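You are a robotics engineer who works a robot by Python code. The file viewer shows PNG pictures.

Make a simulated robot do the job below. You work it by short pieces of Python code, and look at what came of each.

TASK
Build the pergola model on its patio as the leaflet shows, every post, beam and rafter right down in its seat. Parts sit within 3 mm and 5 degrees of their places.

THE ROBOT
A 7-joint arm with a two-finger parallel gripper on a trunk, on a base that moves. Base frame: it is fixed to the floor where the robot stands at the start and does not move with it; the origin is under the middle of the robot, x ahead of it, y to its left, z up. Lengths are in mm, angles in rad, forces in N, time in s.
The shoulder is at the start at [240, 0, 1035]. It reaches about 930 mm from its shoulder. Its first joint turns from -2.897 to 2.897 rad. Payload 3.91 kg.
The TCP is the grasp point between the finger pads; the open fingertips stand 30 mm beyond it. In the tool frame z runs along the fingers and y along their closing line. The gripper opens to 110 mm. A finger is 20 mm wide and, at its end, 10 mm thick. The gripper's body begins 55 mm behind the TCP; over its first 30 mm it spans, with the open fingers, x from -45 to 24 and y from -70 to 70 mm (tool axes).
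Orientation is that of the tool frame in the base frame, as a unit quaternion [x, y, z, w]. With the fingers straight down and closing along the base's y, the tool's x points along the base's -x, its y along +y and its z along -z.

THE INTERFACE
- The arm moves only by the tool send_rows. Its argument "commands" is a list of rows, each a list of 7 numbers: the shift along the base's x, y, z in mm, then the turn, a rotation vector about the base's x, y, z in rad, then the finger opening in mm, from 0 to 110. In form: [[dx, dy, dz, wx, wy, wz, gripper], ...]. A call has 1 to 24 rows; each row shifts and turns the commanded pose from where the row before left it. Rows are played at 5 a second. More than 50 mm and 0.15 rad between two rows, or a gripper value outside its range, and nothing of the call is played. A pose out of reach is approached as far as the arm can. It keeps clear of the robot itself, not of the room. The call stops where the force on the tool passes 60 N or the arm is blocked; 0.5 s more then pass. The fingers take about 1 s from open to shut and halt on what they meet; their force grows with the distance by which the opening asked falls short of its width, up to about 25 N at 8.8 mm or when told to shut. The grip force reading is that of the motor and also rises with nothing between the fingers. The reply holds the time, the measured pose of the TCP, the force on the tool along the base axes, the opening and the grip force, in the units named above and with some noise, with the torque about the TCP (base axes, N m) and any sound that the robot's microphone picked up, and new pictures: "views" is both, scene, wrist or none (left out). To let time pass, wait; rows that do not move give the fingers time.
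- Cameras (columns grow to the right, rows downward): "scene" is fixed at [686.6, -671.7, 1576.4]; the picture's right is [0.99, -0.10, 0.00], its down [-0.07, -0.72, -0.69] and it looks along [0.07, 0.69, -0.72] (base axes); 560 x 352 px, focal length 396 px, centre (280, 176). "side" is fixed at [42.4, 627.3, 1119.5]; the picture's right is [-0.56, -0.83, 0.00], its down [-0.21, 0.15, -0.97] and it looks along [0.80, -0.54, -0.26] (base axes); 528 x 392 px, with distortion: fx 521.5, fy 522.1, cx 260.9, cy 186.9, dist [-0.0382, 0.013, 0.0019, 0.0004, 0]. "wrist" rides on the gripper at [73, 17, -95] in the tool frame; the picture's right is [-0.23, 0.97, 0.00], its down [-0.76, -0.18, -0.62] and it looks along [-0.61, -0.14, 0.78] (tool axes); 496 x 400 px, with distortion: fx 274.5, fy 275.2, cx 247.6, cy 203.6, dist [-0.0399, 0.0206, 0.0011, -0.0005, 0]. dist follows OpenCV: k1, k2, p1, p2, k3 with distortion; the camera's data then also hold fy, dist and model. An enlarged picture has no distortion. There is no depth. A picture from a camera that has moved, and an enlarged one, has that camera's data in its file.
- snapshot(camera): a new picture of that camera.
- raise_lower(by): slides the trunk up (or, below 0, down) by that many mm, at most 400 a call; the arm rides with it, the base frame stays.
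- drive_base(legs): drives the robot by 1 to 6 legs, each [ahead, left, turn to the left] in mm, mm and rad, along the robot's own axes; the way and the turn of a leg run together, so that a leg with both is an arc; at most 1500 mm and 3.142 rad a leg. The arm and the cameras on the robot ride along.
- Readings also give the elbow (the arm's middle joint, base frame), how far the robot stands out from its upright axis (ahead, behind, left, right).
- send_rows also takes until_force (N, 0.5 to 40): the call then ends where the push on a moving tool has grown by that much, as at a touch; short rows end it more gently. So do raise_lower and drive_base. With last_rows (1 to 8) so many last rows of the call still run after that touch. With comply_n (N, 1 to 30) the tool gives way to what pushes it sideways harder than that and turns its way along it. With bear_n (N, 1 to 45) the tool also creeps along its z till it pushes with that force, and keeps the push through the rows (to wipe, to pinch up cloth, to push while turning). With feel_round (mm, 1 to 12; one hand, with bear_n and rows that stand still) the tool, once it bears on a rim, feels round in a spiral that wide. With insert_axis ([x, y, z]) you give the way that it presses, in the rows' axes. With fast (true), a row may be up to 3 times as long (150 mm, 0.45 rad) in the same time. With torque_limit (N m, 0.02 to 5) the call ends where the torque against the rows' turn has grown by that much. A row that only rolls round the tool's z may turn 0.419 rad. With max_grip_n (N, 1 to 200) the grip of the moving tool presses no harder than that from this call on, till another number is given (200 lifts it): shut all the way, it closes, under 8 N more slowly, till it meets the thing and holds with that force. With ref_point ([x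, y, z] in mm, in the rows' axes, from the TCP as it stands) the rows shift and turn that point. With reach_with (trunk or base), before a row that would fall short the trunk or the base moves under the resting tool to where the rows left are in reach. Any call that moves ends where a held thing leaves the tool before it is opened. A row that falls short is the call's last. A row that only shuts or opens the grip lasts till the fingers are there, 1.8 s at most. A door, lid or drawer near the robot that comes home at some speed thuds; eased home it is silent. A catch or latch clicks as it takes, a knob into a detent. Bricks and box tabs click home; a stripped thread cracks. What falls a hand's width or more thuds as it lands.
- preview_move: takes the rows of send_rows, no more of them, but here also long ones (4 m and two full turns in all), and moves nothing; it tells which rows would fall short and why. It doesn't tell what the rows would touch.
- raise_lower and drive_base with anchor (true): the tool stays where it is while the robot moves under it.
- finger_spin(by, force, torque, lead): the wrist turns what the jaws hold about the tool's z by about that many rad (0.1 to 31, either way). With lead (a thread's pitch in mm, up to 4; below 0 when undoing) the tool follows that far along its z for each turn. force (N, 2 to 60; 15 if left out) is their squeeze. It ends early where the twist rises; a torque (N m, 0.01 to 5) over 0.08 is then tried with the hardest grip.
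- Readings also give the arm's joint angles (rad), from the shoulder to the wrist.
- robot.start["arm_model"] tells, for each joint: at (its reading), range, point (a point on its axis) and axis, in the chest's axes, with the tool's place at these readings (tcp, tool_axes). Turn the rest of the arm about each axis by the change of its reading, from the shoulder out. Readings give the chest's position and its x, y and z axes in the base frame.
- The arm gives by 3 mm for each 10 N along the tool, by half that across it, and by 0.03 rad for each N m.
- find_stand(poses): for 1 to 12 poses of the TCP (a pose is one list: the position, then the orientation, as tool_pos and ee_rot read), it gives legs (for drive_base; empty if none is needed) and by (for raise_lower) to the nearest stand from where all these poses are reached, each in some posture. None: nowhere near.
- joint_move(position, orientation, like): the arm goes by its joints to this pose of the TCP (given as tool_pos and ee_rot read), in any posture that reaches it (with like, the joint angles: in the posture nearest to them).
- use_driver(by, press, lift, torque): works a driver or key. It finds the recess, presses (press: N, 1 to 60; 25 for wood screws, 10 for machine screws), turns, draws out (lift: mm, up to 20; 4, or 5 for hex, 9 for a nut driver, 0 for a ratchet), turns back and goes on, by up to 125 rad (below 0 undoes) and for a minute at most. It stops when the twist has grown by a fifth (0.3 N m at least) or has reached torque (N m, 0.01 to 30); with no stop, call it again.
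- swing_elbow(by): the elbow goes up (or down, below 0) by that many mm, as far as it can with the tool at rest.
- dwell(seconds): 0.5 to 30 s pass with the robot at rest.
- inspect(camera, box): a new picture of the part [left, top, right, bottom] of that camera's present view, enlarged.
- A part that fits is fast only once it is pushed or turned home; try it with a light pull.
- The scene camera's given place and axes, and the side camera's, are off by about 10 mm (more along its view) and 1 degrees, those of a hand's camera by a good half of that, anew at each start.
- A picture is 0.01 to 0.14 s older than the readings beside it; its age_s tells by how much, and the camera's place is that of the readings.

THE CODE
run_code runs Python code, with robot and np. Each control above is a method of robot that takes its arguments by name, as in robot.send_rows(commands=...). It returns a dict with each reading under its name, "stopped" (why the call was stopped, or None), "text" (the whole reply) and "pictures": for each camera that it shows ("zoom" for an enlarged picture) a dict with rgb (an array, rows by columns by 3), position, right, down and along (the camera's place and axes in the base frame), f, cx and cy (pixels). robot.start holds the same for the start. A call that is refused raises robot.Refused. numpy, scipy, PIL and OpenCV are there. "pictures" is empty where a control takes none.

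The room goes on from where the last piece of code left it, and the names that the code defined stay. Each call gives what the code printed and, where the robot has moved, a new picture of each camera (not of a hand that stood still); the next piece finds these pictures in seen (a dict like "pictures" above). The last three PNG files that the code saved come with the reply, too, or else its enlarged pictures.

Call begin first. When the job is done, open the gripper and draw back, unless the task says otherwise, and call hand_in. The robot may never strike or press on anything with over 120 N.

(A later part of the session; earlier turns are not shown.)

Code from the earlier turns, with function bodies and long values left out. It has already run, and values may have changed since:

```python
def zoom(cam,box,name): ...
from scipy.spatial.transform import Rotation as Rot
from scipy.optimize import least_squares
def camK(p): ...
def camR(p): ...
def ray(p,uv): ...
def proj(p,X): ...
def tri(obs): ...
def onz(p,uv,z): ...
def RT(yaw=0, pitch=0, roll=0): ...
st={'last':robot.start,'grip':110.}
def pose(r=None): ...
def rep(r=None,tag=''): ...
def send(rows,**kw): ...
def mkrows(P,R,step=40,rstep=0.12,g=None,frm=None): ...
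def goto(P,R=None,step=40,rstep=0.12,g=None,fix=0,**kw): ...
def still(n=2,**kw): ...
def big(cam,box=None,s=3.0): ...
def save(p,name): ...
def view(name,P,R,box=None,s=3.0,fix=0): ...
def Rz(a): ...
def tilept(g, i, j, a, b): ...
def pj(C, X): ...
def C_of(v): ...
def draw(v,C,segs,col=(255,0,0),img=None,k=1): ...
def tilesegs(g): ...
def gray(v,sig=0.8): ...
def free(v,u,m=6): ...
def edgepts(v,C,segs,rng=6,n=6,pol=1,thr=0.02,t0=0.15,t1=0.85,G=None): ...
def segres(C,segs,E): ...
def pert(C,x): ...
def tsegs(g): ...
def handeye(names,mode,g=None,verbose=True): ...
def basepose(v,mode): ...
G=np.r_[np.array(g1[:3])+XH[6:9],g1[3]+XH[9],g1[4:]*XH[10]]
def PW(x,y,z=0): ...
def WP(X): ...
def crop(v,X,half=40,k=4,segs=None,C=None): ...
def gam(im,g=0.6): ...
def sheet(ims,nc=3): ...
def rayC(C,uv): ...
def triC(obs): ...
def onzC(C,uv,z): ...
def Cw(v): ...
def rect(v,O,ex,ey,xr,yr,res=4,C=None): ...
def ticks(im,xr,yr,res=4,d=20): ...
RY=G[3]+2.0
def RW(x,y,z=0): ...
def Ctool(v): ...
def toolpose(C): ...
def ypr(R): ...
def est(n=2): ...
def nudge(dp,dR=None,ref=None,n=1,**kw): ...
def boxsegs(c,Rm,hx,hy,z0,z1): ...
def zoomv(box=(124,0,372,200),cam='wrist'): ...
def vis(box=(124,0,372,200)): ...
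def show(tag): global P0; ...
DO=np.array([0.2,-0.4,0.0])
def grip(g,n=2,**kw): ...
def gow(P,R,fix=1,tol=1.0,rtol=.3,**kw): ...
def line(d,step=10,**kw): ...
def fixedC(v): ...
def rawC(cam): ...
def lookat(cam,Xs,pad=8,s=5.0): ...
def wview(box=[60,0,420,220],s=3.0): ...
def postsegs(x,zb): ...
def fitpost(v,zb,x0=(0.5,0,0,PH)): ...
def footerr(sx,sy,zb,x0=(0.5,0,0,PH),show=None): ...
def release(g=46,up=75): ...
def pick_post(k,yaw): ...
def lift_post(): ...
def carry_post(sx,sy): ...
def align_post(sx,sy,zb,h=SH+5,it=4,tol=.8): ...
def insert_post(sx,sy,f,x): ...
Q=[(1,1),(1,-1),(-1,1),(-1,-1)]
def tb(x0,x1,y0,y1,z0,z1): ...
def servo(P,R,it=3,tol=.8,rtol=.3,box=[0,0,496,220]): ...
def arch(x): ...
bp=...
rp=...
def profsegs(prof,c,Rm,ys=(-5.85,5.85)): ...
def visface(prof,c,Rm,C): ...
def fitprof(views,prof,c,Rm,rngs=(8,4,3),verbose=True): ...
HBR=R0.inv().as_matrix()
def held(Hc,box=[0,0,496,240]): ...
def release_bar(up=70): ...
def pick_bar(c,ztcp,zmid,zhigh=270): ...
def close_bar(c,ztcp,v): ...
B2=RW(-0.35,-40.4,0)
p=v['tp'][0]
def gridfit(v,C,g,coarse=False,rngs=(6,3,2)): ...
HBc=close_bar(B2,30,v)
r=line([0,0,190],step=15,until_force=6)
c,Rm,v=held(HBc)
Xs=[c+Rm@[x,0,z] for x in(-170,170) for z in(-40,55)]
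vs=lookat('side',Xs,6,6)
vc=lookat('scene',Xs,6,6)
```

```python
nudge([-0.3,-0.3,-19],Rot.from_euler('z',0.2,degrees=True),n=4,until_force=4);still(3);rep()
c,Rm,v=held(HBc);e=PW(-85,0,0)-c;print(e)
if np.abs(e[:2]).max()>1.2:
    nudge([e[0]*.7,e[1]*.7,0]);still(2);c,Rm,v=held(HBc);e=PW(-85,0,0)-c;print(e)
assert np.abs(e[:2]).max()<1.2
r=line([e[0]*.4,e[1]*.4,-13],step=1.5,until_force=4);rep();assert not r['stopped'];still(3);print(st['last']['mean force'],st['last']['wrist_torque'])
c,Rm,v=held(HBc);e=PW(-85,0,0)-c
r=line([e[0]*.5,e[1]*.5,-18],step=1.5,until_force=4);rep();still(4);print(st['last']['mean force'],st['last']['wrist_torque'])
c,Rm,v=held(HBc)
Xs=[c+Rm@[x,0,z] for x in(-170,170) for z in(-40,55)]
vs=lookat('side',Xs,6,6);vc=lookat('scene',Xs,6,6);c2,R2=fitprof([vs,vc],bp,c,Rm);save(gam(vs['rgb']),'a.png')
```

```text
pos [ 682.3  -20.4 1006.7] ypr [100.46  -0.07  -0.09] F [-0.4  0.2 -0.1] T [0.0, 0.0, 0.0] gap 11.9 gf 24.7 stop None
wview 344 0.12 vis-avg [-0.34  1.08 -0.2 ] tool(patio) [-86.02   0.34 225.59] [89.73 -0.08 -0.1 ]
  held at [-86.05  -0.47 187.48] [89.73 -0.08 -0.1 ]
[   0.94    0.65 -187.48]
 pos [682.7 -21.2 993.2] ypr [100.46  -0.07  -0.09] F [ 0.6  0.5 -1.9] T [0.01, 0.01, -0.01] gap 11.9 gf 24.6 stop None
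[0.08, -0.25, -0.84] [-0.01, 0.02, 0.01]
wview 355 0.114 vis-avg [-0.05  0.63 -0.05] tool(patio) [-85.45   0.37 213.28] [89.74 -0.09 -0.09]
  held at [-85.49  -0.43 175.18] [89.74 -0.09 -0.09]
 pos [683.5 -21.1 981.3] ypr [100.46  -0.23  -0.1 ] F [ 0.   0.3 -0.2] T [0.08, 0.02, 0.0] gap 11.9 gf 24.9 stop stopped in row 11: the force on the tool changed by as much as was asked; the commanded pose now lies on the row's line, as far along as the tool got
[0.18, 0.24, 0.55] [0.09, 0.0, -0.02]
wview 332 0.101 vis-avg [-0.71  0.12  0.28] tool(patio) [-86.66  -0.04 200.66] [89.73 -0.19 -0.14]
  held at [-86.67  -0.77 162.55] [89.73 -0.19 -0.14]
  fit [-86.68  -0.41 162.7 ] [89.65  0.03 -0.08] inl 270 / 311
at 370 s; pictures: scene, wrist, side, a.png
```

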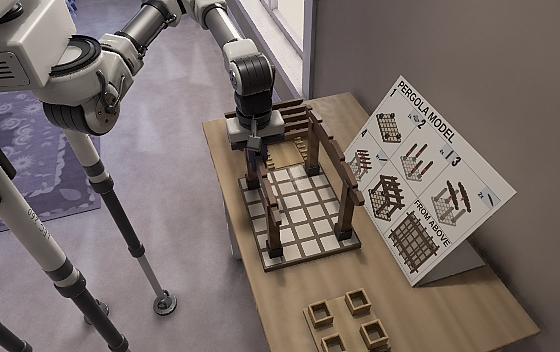

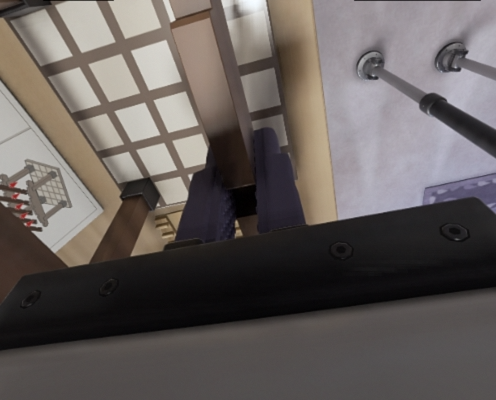

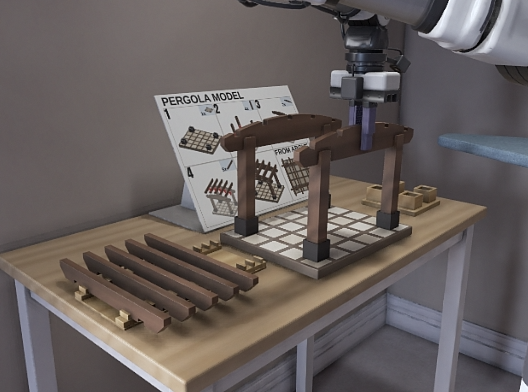

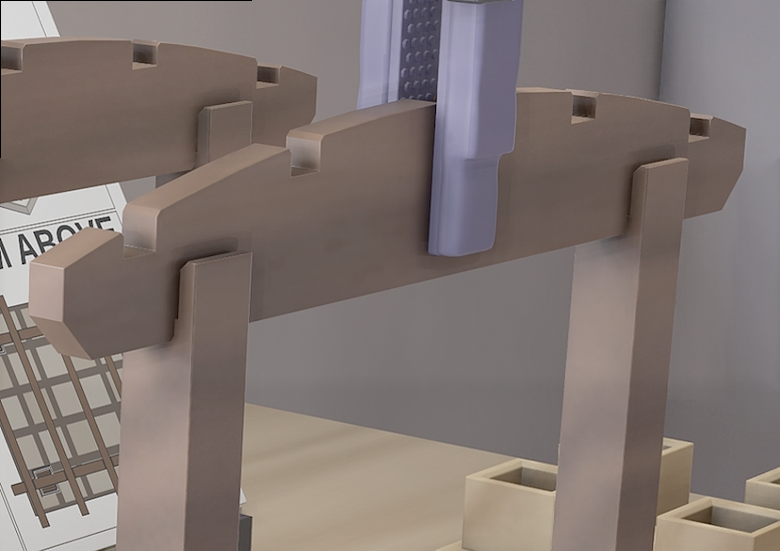

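```python
nudge(Rz(G[3])@np.array([1.3,0.4,0]),until_force=4);still(3);print(st['last']['mean force']);c,Rm,v=held(HBc)
release_bar()
goto(PW(-40,-20,400)-DO,RT(G[3]+90,10),g=110);still(3);va=wview([0,0,496,280])
goto(PW(-20,0,400)-DO,RT(G[3],14));still(3);vb=wview([0,0,496,280])
Xs=[PW(a*91,b*170,z) for a,b in Q for z in(150,220)]
vs=lookat('side',Xs,6,6);vc=lookat('scene',Xs,6,6)
BE={}
for sx in(1,-1): BE[sx]=fitprof([vs,vc,va,vb],bp,PW(sx*85,0,162.6),Rz(G[3]+90),rngs=(5,3,2))
for v,n in((va,'a.png'),(vb,'b.png'),(vs,'c.png')):
    save(gam(draw(v,v['C'],sum([visface(bp,*BE[s],v['C']) for s in BE],[]))),n)
```

```text
[-0.05, -0.28, -0.25]
wview 330 0.092 vis-avg [0.58 0.16 0.14] tool(patio) [-85.38   0.65 200.55] [89.74 -0.2  -0.11]
  held at [-85.41  -0.08 162.44] [89.74 -0.2  -0.11]
released pos [ 683.6  -19.6 1051.9] ypr [101.03  -0.15  -0.18] F [-0.6  0.4 -0.2] T [-0.02, 0.02, -0.03] gap 23.9 gf 0.1 stop None
wview 548 0.095 vis-avg [-0.23  0.65 -0.13] tool(patio) [-41.49 -18.81 397.89] [89.96 10.03  0.45]
wview 571 0.079 vis-avg [ 0.58  0.49 -0.3 ] tool(patio) [-18.33  -0.69 400.35] [-0.12 14.07  0.06]
  fit [ 84.78  -0.13 162.48] [89.96 -0.03 -0.29] inl 622 / 631
  fit [-84.76  -0.05 162.46] [89.93 -0.   -0.08] inl 623 / 638
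at 382 s; pictures: scene, wrist, side, a.png, b.png, c.png
```

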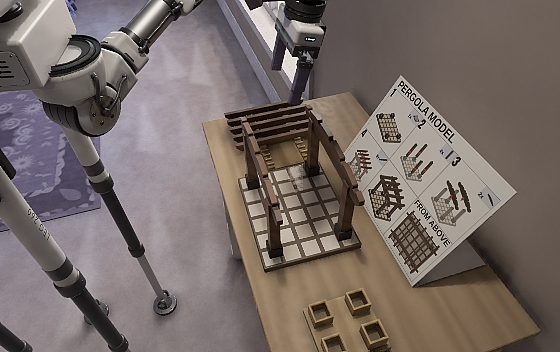

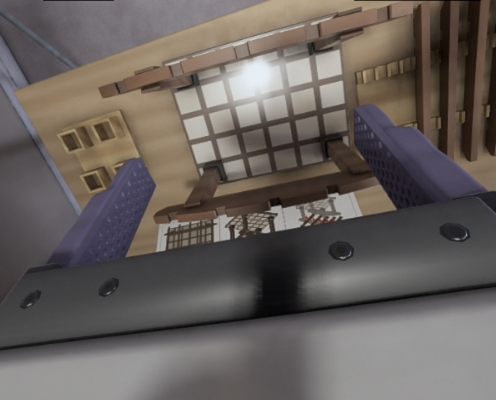

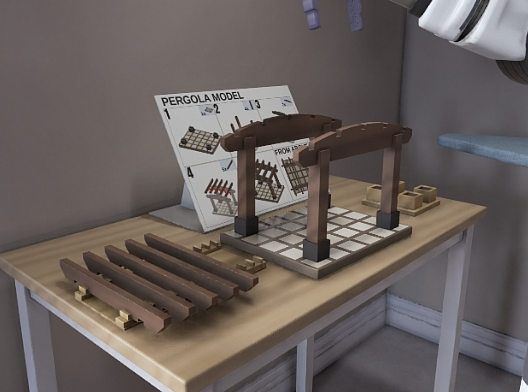

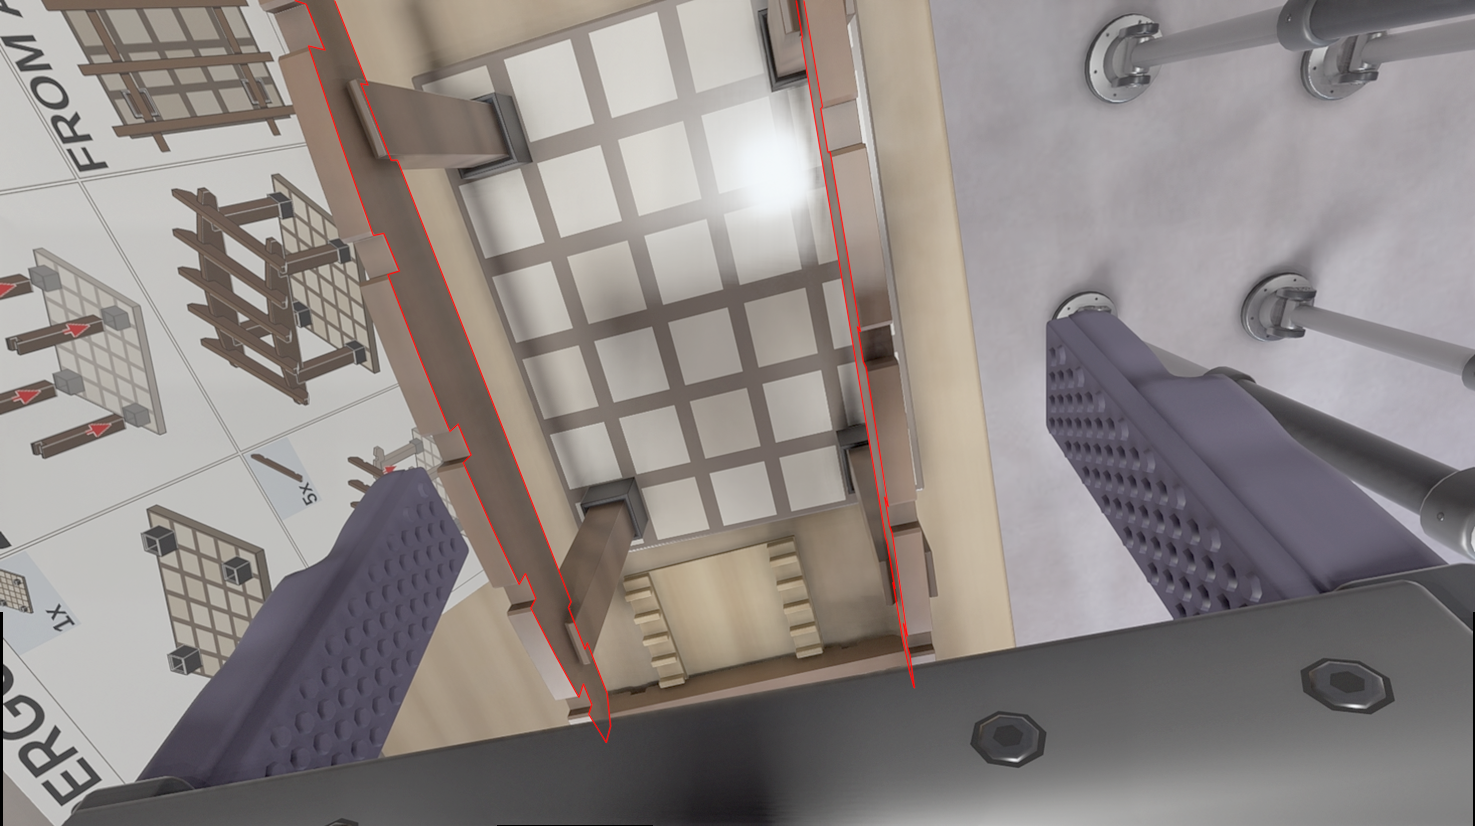

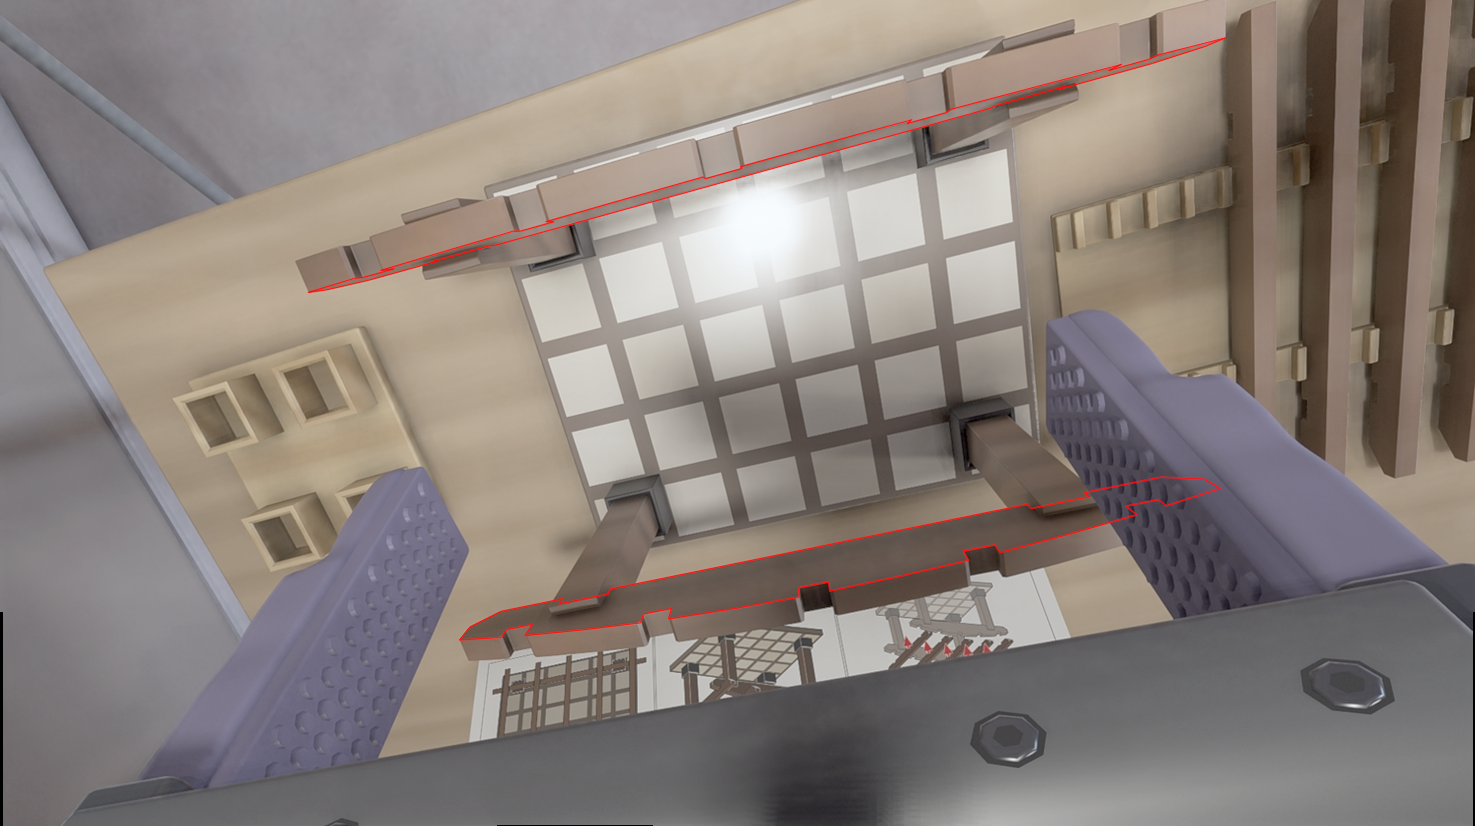

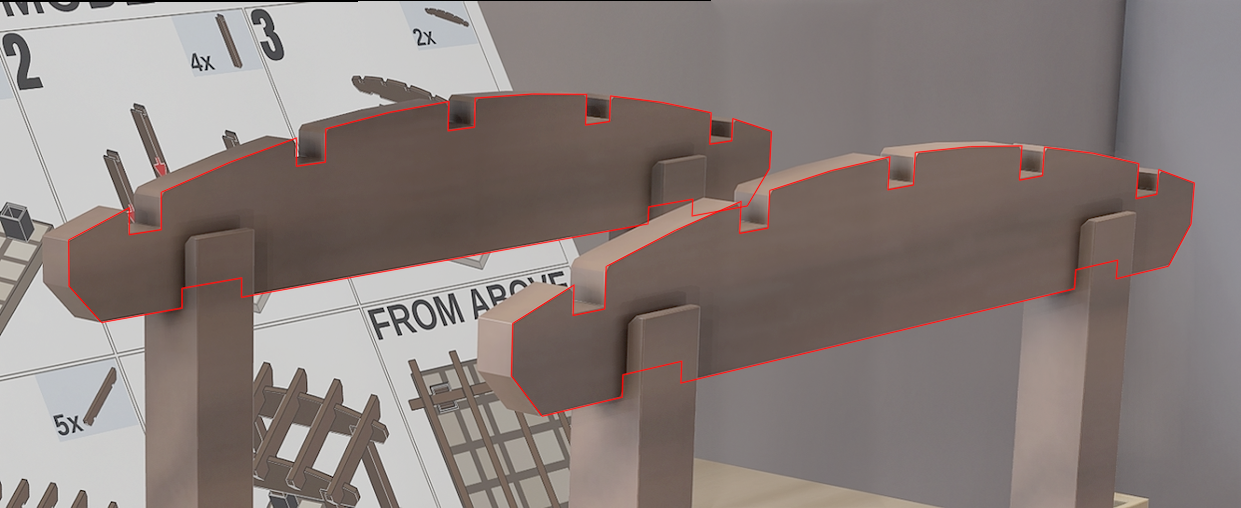

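```python
RYS=[-0.5,39.3,79.2,119.0,158.9]
def raft(k): return RW(-0.4,RYS[k],0)
def raft_in_tool(v,z_top,y0=0.):
    # fit y offset and yaw of the rafter's top face in the tool frame
    v['nomask']=True;C=Ctool(v)
    def sg(x): return [(np.array([xa,x[0]+s*5.8+x[1]*xa,z_top]),np.array([xb,x[0]+s*5.8+x[1]*xb,z_top])) for s in(-1,1) for xa,xb in[(62,18)]]
    x=np.array([y0,0.])
    for rng in(12,4):
        E=edgepts(v,C,sg(x),rng,n=25,pol=0,thr=.008,t0=0,t1=1)
        s=least_squares(lambda x:segres(C,sg(x),E),x,loss='cauchy',f_scale=1,x_scale=[1,.01]);x=s.x
    v['nomask']=False
    print('  rafter y',round(x[0],2),'yaw',round(np.degrees(x[1]),2),'inl',int((np.abs(s.fun)<1.5).sum()),'/',len(s.fun));return x,sg(x)
def approach_rafter(k):
    c=raft(k);p,R=pose()
    goto([p[0],p[1],max(p[2],PW(0,0,300)[2])],None,g=24)
    goto(c+[0,0,290]-DO,RT(RY),step=30,rstep=.1,g=24)
    v=servo(c+[0,0,290],RT(RY),it=3,tol=1.5,box=[0,0,496,240])
    r=line(c+[0,0,62]-v['tp'][0],step=12,until_force=4);rep();assert not r['stopped']
    still(2);v=big('wrist',[100,0,400,240]);v['C']=Cw(v);p,R=toolpose(v['C']);h=R.inv().apply(c+[0,0,18]-p);print('  by readings',h,ypr(R))
    x,sg=raft_in_tool(v,h[2],h[1])
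    save(gam(draw(v,Ctool(v),sg)),'c.png')
    return h,x
h_,xr_=approach_rafter(0)
p=pose()[0];vc=lookat('scene',[p+[0,0,-60],p+[0,0,200]],50,4);save(gam(vc['rgb']),'b.png')
```

```text
wview 365 0.098 vis-avg [-0.1  0.1 -0.3] tool(patio) [ 34.45 274.65 289.  ] [1.92 0.21 0.17]
  err [ 1.61 -2.76  1.  ] [-0.12 -0.24  0.08]
wview 369 0.095 vis-avg [ 0.32 -0.62  0.12] tool(patio) [ 35.68 270.18 290.44] [1.92 0.2  0.17]
  err [-0.43  1.41 -0.44] [-0.12 -0.24  0.08]
 pos [752.2 269.9 844.3] ypr [12.63  0.44  0.16] F [ 0.2  0.1 -0.7] T [0.02, -0.01, -0.03] gap 24.0 gf 0.1 stop None
  by readings [ 0.34 -0.9  46.01] [12.72  0.21  0.19]
  rafter y 0.27 yaw -0.32 inl 36 / 38
at 398 s; pictures: scene, wrist, side, c.png, b.png
```

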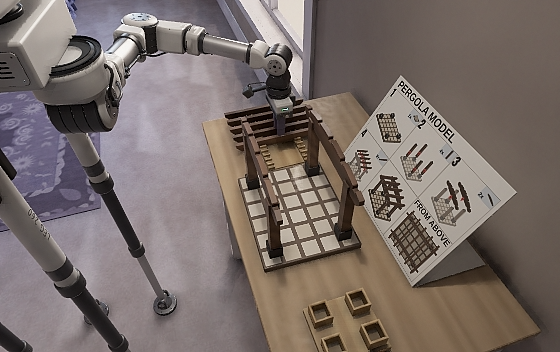

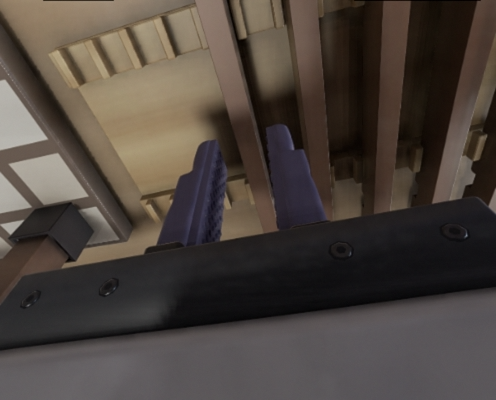

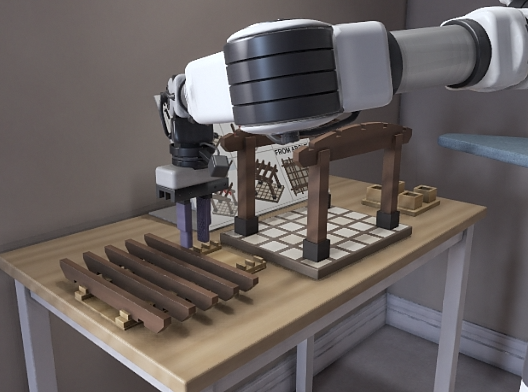

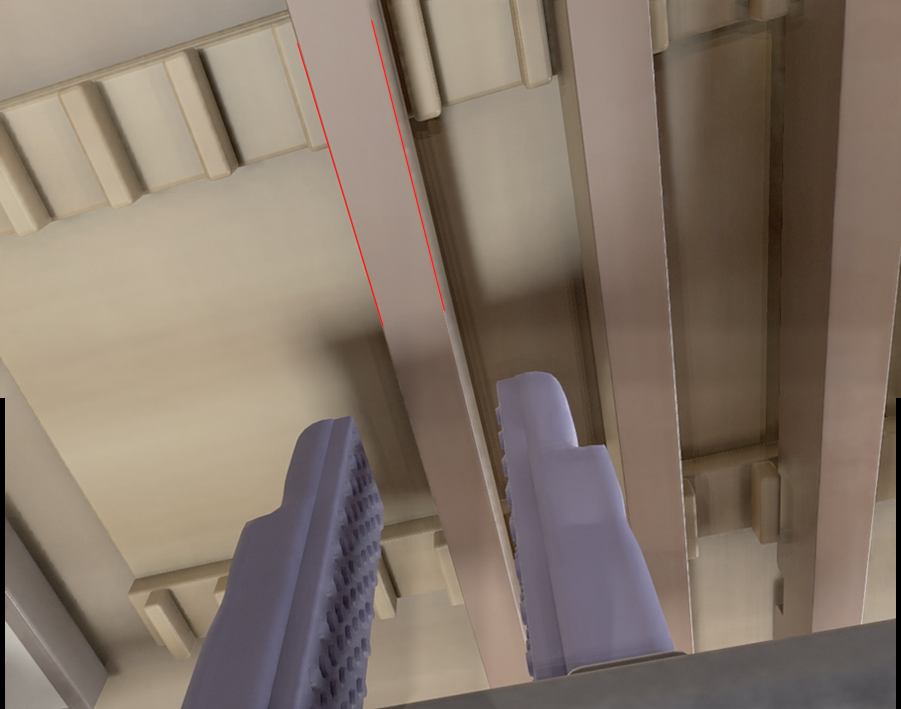

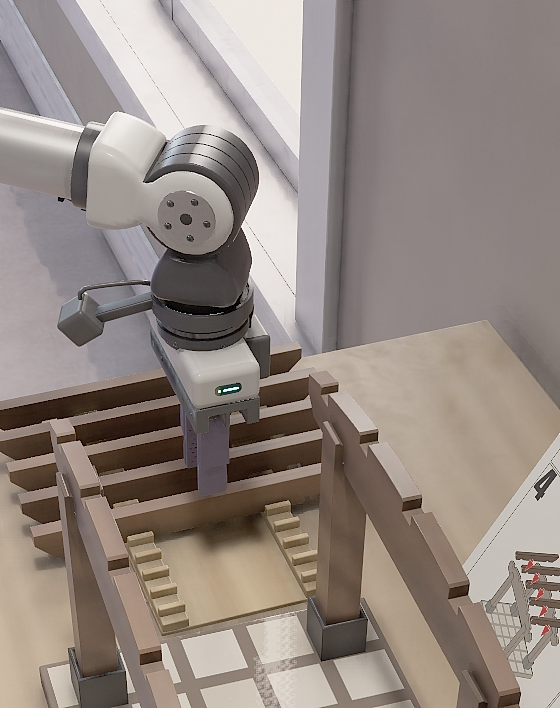

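```python
def grab_rafter(k,h,x):
    R=pose()[1]
    r=line(R.apply([h[0]*.5,x[0]*.8,0])+[0,0,-(h[2]-7)],step=6,until_force=4);rep();assert not r['stopped']
    grip(18,3);grip(10,3);grip(0,4);still(3);rep();print(st['last']['mean force']);assert 10.5<st['last']['finger_gap']<12.5
    p,R=est();hh=R.inv().apply(raft(k)+[0,0,-8]-p);print('rel',hh,ypr(R))
    r=line([0,0,20],step=4,until_force=6);assert not r['stopped'];still(3);rep();print(st['last']['mean force'])
    r=line([0,0,245],step=20,until_force=6);assert not r['stopped']
    return np.array([hh[0],0.1,hh[2]])
RZ={0:199.0,69.7:194.5,139.4:181.3}
def fixedviews(y,z):
    Xs=[PW(a*138,y+b*25,z+c) for a in(-1,1) for b in(-1,1) for c in(-45,35)]
    return lookat('side',Xs,4,6),lookat('scene',Xs,4,6)
def hover_rafter(y,H,dz=28):
    z=RZ[abs(y)]+dz
    goto(PW(H[0],y,290)-DO,RT(G[3]),step=25,rstep=.08)
    v=servo(PW(H[0],y,z+H[2]),RT(G[3]),it=4,box=[0,0,496,240],rtol=.27)
    p,R=v['tp'];c=p+R.apply(H);Rm=R.as_matrix()@HBR;print('  held at',WP(c))
    vs,vc=fixedviews(y,z)
    c2,R2=fitprof([vs,vc],rp,c,Rm);fitprof([vs],rp,c2,R2,rngs=(3,));fitprof([vc],rp,c2,R2,rngs=(3,))
    H2=R.inv().apply(c2-p);print('H',H,'->',H2)
    save(gam(draw(vs,vs['C'],visface(rp,c2,R2,vs['C'])+sum([visface(bp,*BE[s],vs['C']) for s in BE],[]))),'a.png')
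    save(gam(draw(vc,vc['C'],visface(rp,c2,R2,vc['C'])+sum([visface(bp,*BE[s],vc['C']) for s in BE],[]))),'b.png')
    save(gam(draw(v,v['C'],profsegs(rp,c2,R2)+sum([profsegs(bp,*BE[s]) for s in BE],[]))),'c.png')
    return H2,vs,vc
H=grab_rafter(0,h_,xr_)
H2,vs,vc=hover_rafter(0,H)
```

```text
pos [751.  270.1 804.9] ypr [12.63  0.33  0.15] F [-0.6  0.1 -0.5] T [-0.02, 0.01, -0.01] gap 24.0 gf 0.1 stop None
 pos [751.  270.1 804.9] ypr [12.63  0.33  0.15] F [ 0.3 -0.1  0.4] T [0.01, 0.02, 0.03] gap 11.1 gf 23.7 stop None
[-0.17, 0.02, 0.28]
rel [ 0.33 -0.81 32.55] [12.65  0.25  0.15]
 pos [751.8 269.6 826.7] ypr [12.63  0.33  0.15] F [-0.6  0.4 -0.7] T [0.0, 0.0, 0.02] gap 11.1 gf 24.1 stop None
[0.04, 0.27, -0.34]
wview 368 0.083 vis-avg [-0.47  0.16 -0.1 ] tool(patio) [ -0.18  -0.08 292.14] [-0.05 -0.24 -0.18]
  err [  0.48   0.17 -32.6 ] [0.13 0.27 0.05]
wview 370 0.081 vis-avg [-0.57 -0.22 -0.35] tool(patio) [  2.16  -0.73 259.36] [-0.06 -0.22 -0.15]
  err [-1.93  0.38  0.19] [0.11 0.25 0.06]
wview 373 0.085 vis-avg [0.72 0.31 0.49] tool(patio) [  1.2   -0.41 260.23] [-0.05 -0.23 -0.16]
  err [-0.93  0.24 -0.69] [0.11 0.25 0.05]
wview 373 0.087 vis-avg [0.75 0.31 0.5 ] tool(patio) [  1.23  -0.42 260.19] [-0.05 -0.23 -0.16]
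  err [-0.96  0.25 -0.65] [0.11 0.25 0.05]
  held at [  1.03  -0.41 227.64]
  fit [  1.     0.05 227.3 ] [-0.14 -0.4   0.9 ] inl 175 / 182
  fit [  5.84  -6.31 226.38] [ 0.38 -0.46  0.58] inl 90 / 93
  fit [  1.1    0.44 226.98] [-0.21 -0.5   1.02] inl 93 / 95
H [ 0.33  0.1  32.55] -> [ 0.36  0.57 32.89]
at 424 s; pictures: scene, wrist, side, a.png, b.png, c.png
```

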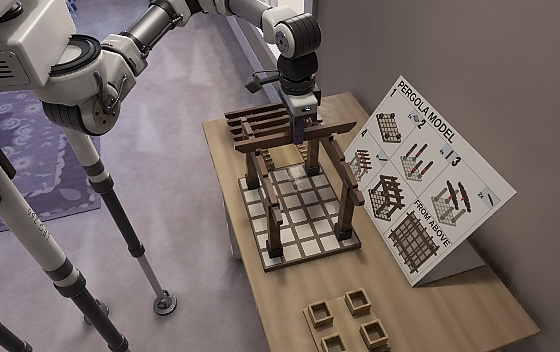

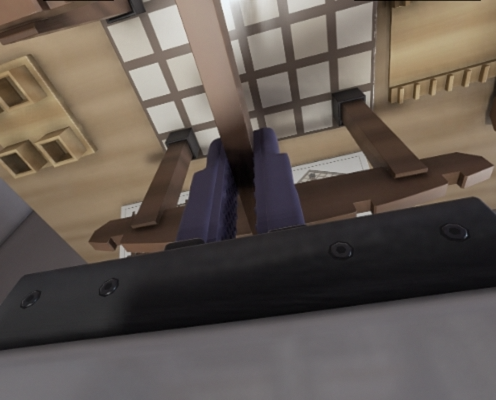

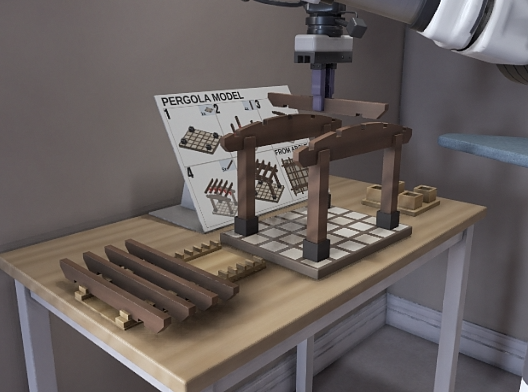

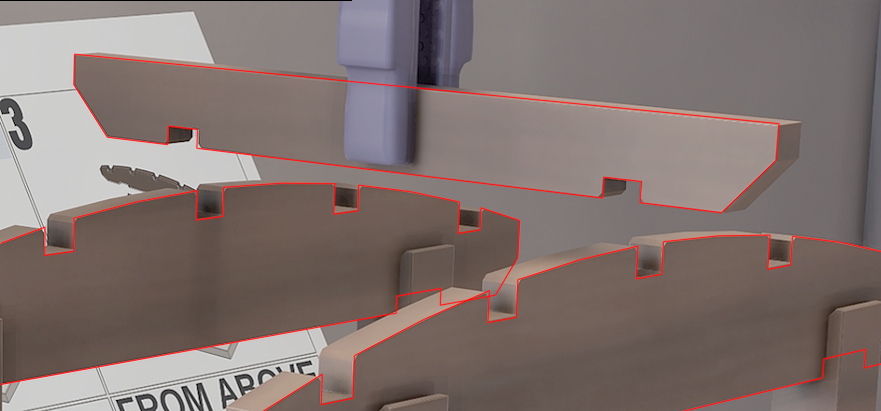

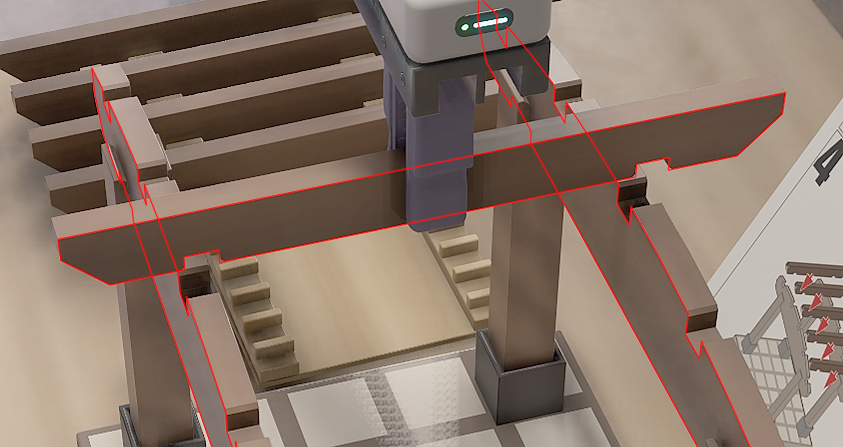

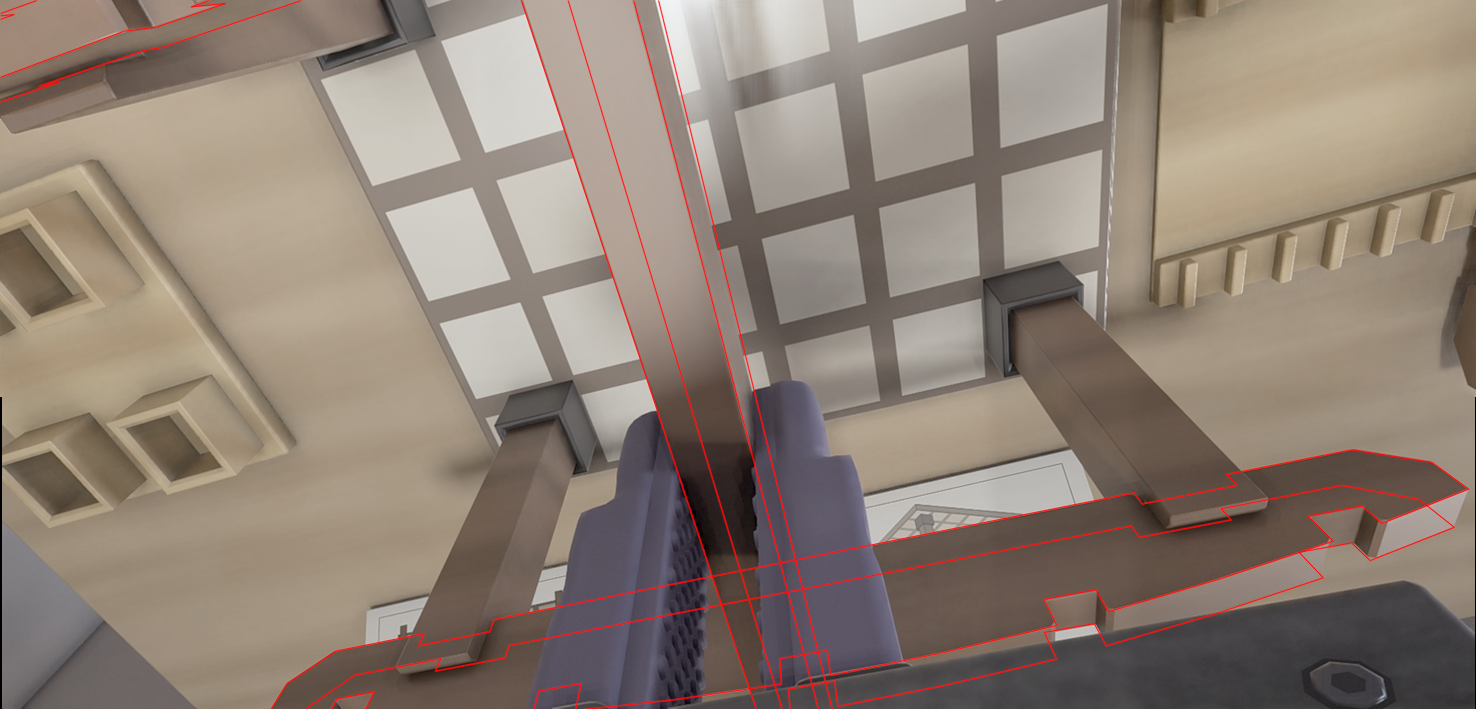

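```python
def heldR(H,dR=np.eye(3)):
    v=wview([0,0,496,240]);p,R=v['tp'];c=p+R.apply(H);Rm=R.as_matrix()@HBR@dR
    print('  held at',WP(c),Rot.from_matrix(Rz(-G[3])@Rm).as_euler('ZYX',degrees=True));return c,Rm,v
def steer(H,y,z,tolx=.6,toly=.8,it=4,gain=.7):
    for i in range(it):
        c,Rm,v=heldR(H);e=np.array([0,y,z])-WP(c)
        if (abs(e[0])<tolx and abs(e[1])<toly) or i==it-1:break
        r=nudge(Rz(G[3])@np.array([e[0]*gain,e[1]*gain,0]),until_force=3);still(2)
    return e
H=np.array([H2[0],0.25,H2[2]])
nudge(Rz(G[3])@np.array([-0.7,0.2,-9.5]),Rot.from_rotvec(Rz(G[3])@np.radians([0.1,0.4,0])),n=3,until_force=3);still(2);rep()
e=steer(H,0,217.5,tolx=.9)
r=line(Rz(G[3])@np.array([e[0]*.5,e[1]*.5,e[2]-9.5]),step=1.5,until_force=3);rep();still(3);print(st['last']['mean force'])
e=steer(H,0,208)
vs,vc=fixedviews(0,208);c,Rm,v=heldR(H);c2,R2=fitprof([vs,vc],rp,c,Rm)
save(gam(sheet([crop(vc,PW(-85,0,208),22),crop(vc,PW(85,0,208),22),crop(vs,PW(-85,0,208),22),crop(vs,PW(85,0,208),22)],2)),'a.png')
```

```text
pos [ 767.4   -3.3 1031.4] ypr [10.55  0.35 -0.08] F [-0.4 -0.3 -0.5] T [0.0, -0.04, -0.01] gap 11.1 gf 24.5 stop None
wview 374 0.084 vis-avg [-0.58  0.51 -0.04] tool(patio) [  0.66   1.03 250.42] [-0.05  0.29 -0.03]
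  held at [  0.13   1.26 217.53] [-0.05  0.29 -0.03]
wview 373 0.076 vis-avg [-0.07  0.12  0.44] tool(patio) [  0.36   0.04 250.31] [-0.06  0.28 -0.01]
  held at [ -0.17   0.28 217.42] [-0.06  0.28 -0.01]
 pos [ 766.9   -4.8 1020.1] ypr [10.55  0.24 -0.09] F [ 0.3 -0.6 -0.2] T [0.02, 0.01, 0.03] gap 11.1 gf 23.6 stop None
[-0.12, -0.12, -0.4]
wview 377 0.088 vis-avg [-0.15  0.72  0.15] tool(patio) [  0.27  -0.01 239.37] [-0.05  0.28 -0.02]
  held at [ -0.26   0.23 206.48] [-0.05  0.28 -0.02]
wview 375 0.082 vis-avg [-0.15  0.72  0.15] tool(patio) [  0.27  -0.02 239.37] [-0.05  0.28 -0.02]
  held at [ -0.26   0.22 206.48] [-0.05  0.28 -0.02]
  fit [ -0.29   0.45 206.45] [-0.15  0.06  0.86] inl 150 / 167
at 429 s; pictures: scene, wrist, side, a.png
```

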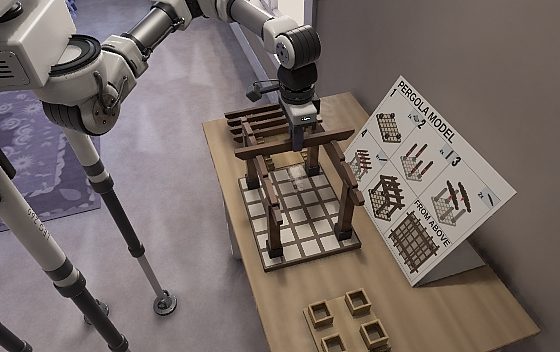

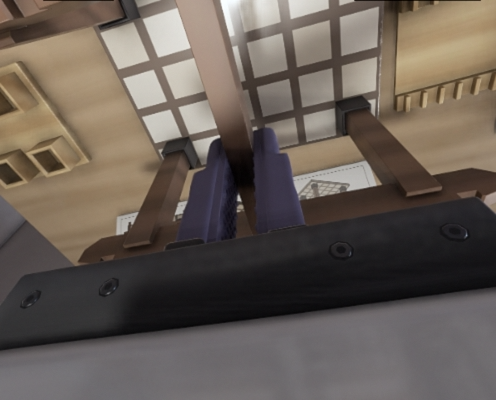

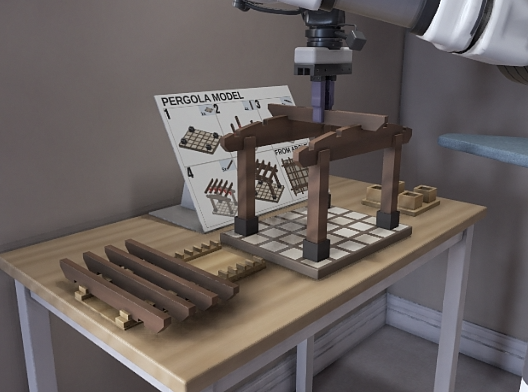

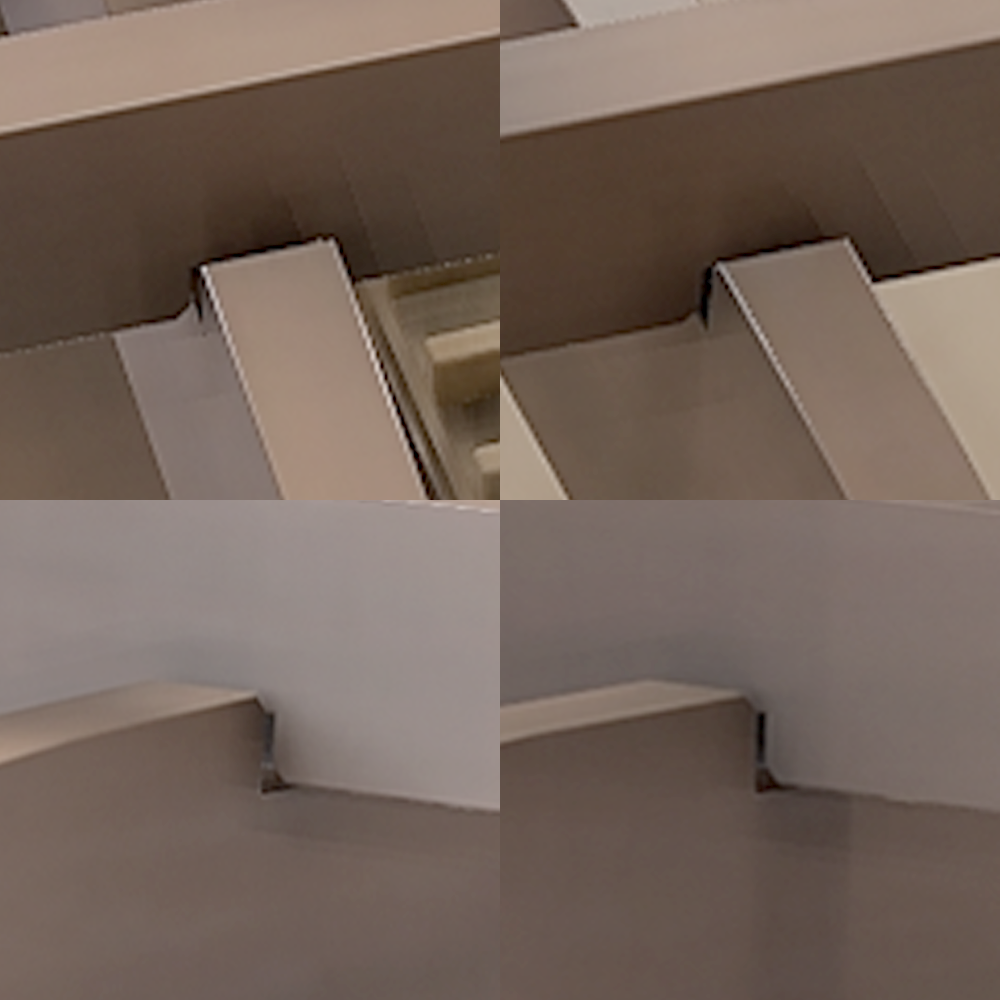

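```python
def seat_rafter(H,y,e):
    z=RZ[abs(y)]
    r=line(Rz(G[3])@np.array([e[0]*.4,e[1]*.4,-13]),step=1.2,until_force=3);rep();still(4);print(st['last']['mean force'],st['last']['wrist_torque'])
    c,Rm,v=heldR(H);vs,vc=fixedviews(y,z);c2,R2=fitprof([vs,vc],rp,c,Rm)
    save(gam(draw(vs,vs['C'],visface(rp,PW(0,y,z),Rz(G[3]),vs['C']))),'a.png');save(gam(vc['rgb']),'b.png')
    return WP(c2),Rot.from_matrix(Rz(-G[3])@R2).as_euler('ZYX',degrees=True)
seat_rafter(H,0,e)
```

```text
pos [ 767.3   -6.  1012.8] ypr [10.55  0.24 -0.09] F [-0.1  0.8  0.4] T [0.01, 0.06, 0.02] gap 11.1 gf 23.8 stop stopped in row 9: the force on the tool changed by as much as was asked; the commanded pose now lies on the row's line, as far along as the tool got
[0.47, -0.19, -0.15] [-0.01, -0.01, -0.01]
wview 395 0.088 vis-avg [-0.3   0.79  0.08] tool(patio) [ -0.45  -0.06 232.44] [-0.05  0.26 -0.02]
  held at [ -0.96   0.18 199.55] [-0.05  0.26 -0.02]
  fit [ -1.06   0.49 199.5 ] [-0.12  0.07  0.9 ] inl 143 / 159
at 432 s; pictures: scene, wrist, side, a.png, b.png
```

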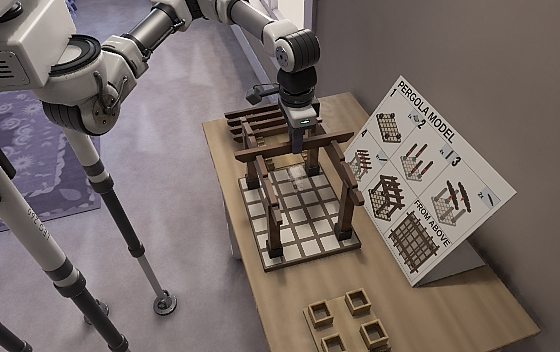

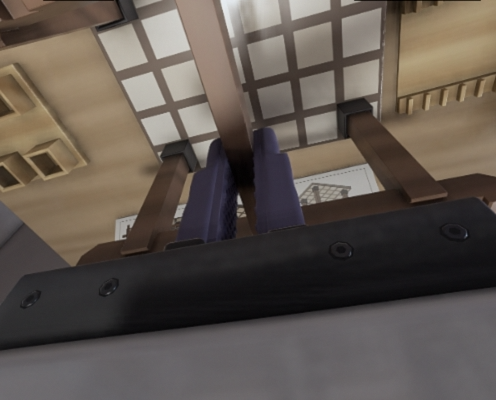

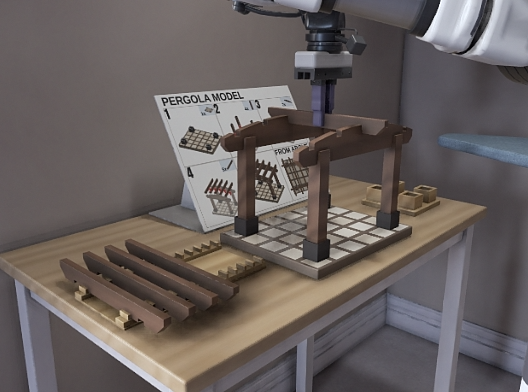

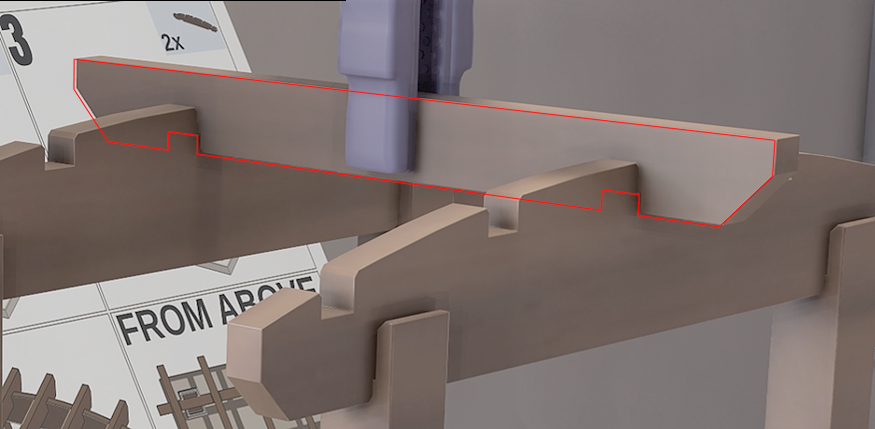

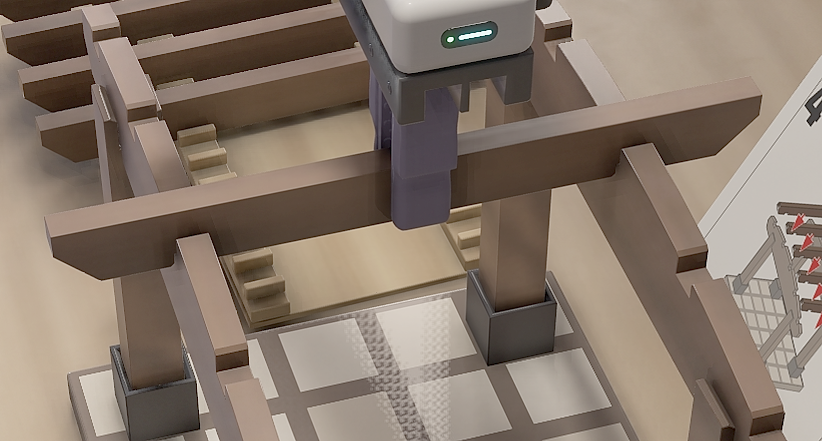

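```python
release_bar()
for k in(1,4):
    rows=mkrows(raft(k)+[0,0,290],RT(RY),step=60,rstep=.15);rows+=mkrows(raft(k)+[0,0,25],RT(RY),step=60,frm=(raft(k)+[0,0,290],RT(RY)))
    print(robot.preview_move(commands=[[float(t) for t in w] for w in rows])['text'])
h_,xr_=approach_rafter(1);print(st['last']['joint angles'],st['last']['elbow'])
```

```text
released pos [ 768.8   -3.6 1086. ] ypr [10.55  0.24 -0.09] F [ 0.6  0.1 -0.2] T [0.0, -0.01, 0.01] gap 24.1 gf 0.0 stop None
every row is in reach
every row is in reach
wview 318 0.089 vis-avg [ 0.18 -0.71 -0.06] tool(patio) [ 31.04 309.43 289.32] [ 1.95  0.19 -0.01]
  err [2.67 2.52 0.68] [ 0.05 -0.18  0.05]
wview 313 0.094 vis-avg [ 0.48 -0.55  0.27] tool(patio) [ 34.32 311.02 289.49] [ 1.95  0.19 -0.  ]
  err [-0.26  0.35  0.51] [ 0.04 -0.18  0.05]
 pos [743.6 307.  841.2] ypr [12.74  0.23  0.03] F [0.6 0.5 0.1] T [0.0, 0.0, 0.0] gap 24.1 gf 0.1 stop None
  by readings [ 0.89  1.01 42.67] [12.69  0.16  0.08]
  rafter y 2.0 yaw -0.24 inl 26 / 29
[-1.581, 1.496, 1.735, 1.812, 1.682, 1.433, 2.677] [392.8, 359.3, 1099.9]
at 452 s; pictures: scene, wrist, side, c.png
```

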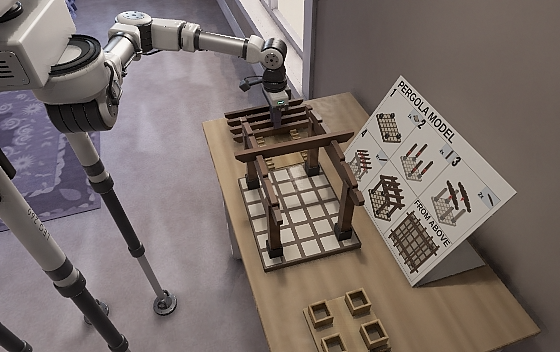

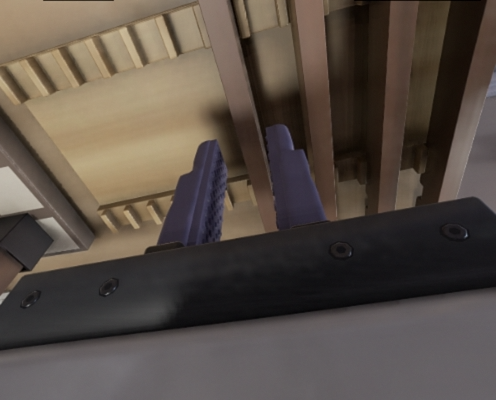

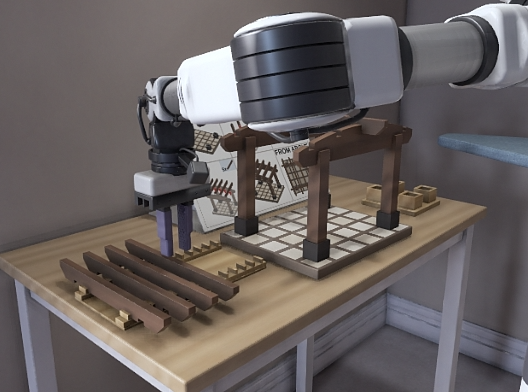

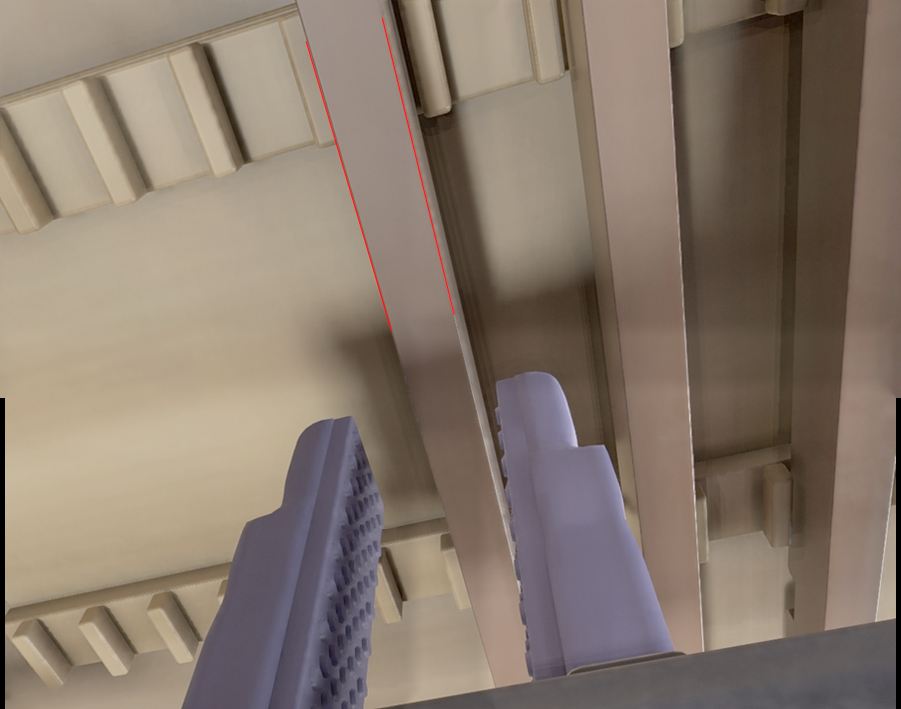

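```python
def hover_rafter(y,H,dz=28):
    z=RZ[abs(y)]+dz
    goto(PW(H[0],y,292)-DO,RT(G[3]),step=25,rstep=.08)
    v=servo(PW(H[0],y,z+H[2]),RT(G[3],0.25),it=3,box=[0,0,496,240],rtol=.3,tol=1.0)
    p,R=v['tp'];c=p+R.apply(H);Rm=R.as_matrix()@HBR;print('  held at',WP(c))
    vs,vc=fixedviews(y,z)
    c2,R2=fitprof([vs,vc],rp,c,Rm)
    H2=R.inv().apply(c2-p);print('H',H,'->',H2)
    save(gam(draw(vs,vs['C'],visface(rp,c2,R2,vs['C'])+sum([visface(bp,*BE[s],vs['C']) for s in BE],[]))),'a.png')
    save(gam(draw(vc,vc['C'],visface(rp,c2,R2,vc['C'])+sum([visface(bp,*BE[s],vc['C']) for s in BE],[]))),'b.png')
    for sx in(1,-1): fitprof([vs,vc,v],bp,*BE[sx],rngs=(4,2))
    return np.array([H2[0],0.25,H2[2]]),c2,R2
H=grab_rafter(1,h_,xr_)
H,c2,R2=hover_rafter(-69.7,H)
```

```text
pos [744.2 308.6 805.6] ypr [12.74  0.23  0.03] F [0.7 0.1 0. ] T [-0.05, -0.03, -0.01] gap 24.1 gf 0.1 stop None
 pos [742.3 308.4 805.6] ypr [12.74  0.23  0.03] F [0.7 0.7 0.8] T [0.05, -0.01, 0.01] gap 10.9 gf 23.1 stop None
[-0.04, 0.11, 0.33]
rel [ 0.37 -0.62 32.27] [12.65  0.18 -0.06]
 pos [742.1 310.8 825.4] ypr [12.74  0.23  0.03] F [-0.1 -0.6 -0.1] T [0.0, 0.0, 0.01] gap 10.9 gf 24.1 stop None
[-0.18, -0.01, -0.56]
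wview 275 0.089 vis-avg [-0.43  0.77 -0.34] tool(patio) [  0.87 -67.82 288.22] [ 0.08 -0.21 -0.07]
  err [ -0.14  -1.94 -33.45] [-0.02  0.46 -0.08]
wview 283 0.091 vis-avg [0.14 1.16 0.16] tool(patio) [  0.56 -71.21 255.87] [0.09 0.32 0.06]
  err [-0.46  1.45 -1.1 ] [-0.05 -0.08 -0.09]
wview 268 0.084 vis-avg [-0.17  0.92 -0.48] tool(patio) [ -0.08 -69.99 254.73] [0.08 0.33 0.07]
  err [0.39 0.37 0.04] [-0.05 -0.09 -0.08]
  held at [ -0.64 -69.85 222.46]
  fit [ -0.56 -69.45 222.05] [0.02 0.24 1.2 ] inl 174 / 179
H [ 0.37  0.1  32.27] -> [ 0.29  0.5  32.69]
  fit [ 84.72  -0.01 162.64] [89.93 -0.06 -0.23] inl 160 / 167
  fit [-84.84   0.05 162.39] [89.95  0.03 -0.22] inl 213 / 220
at 479 s; pictures: scene, wrist, side, a.png, b.png
```

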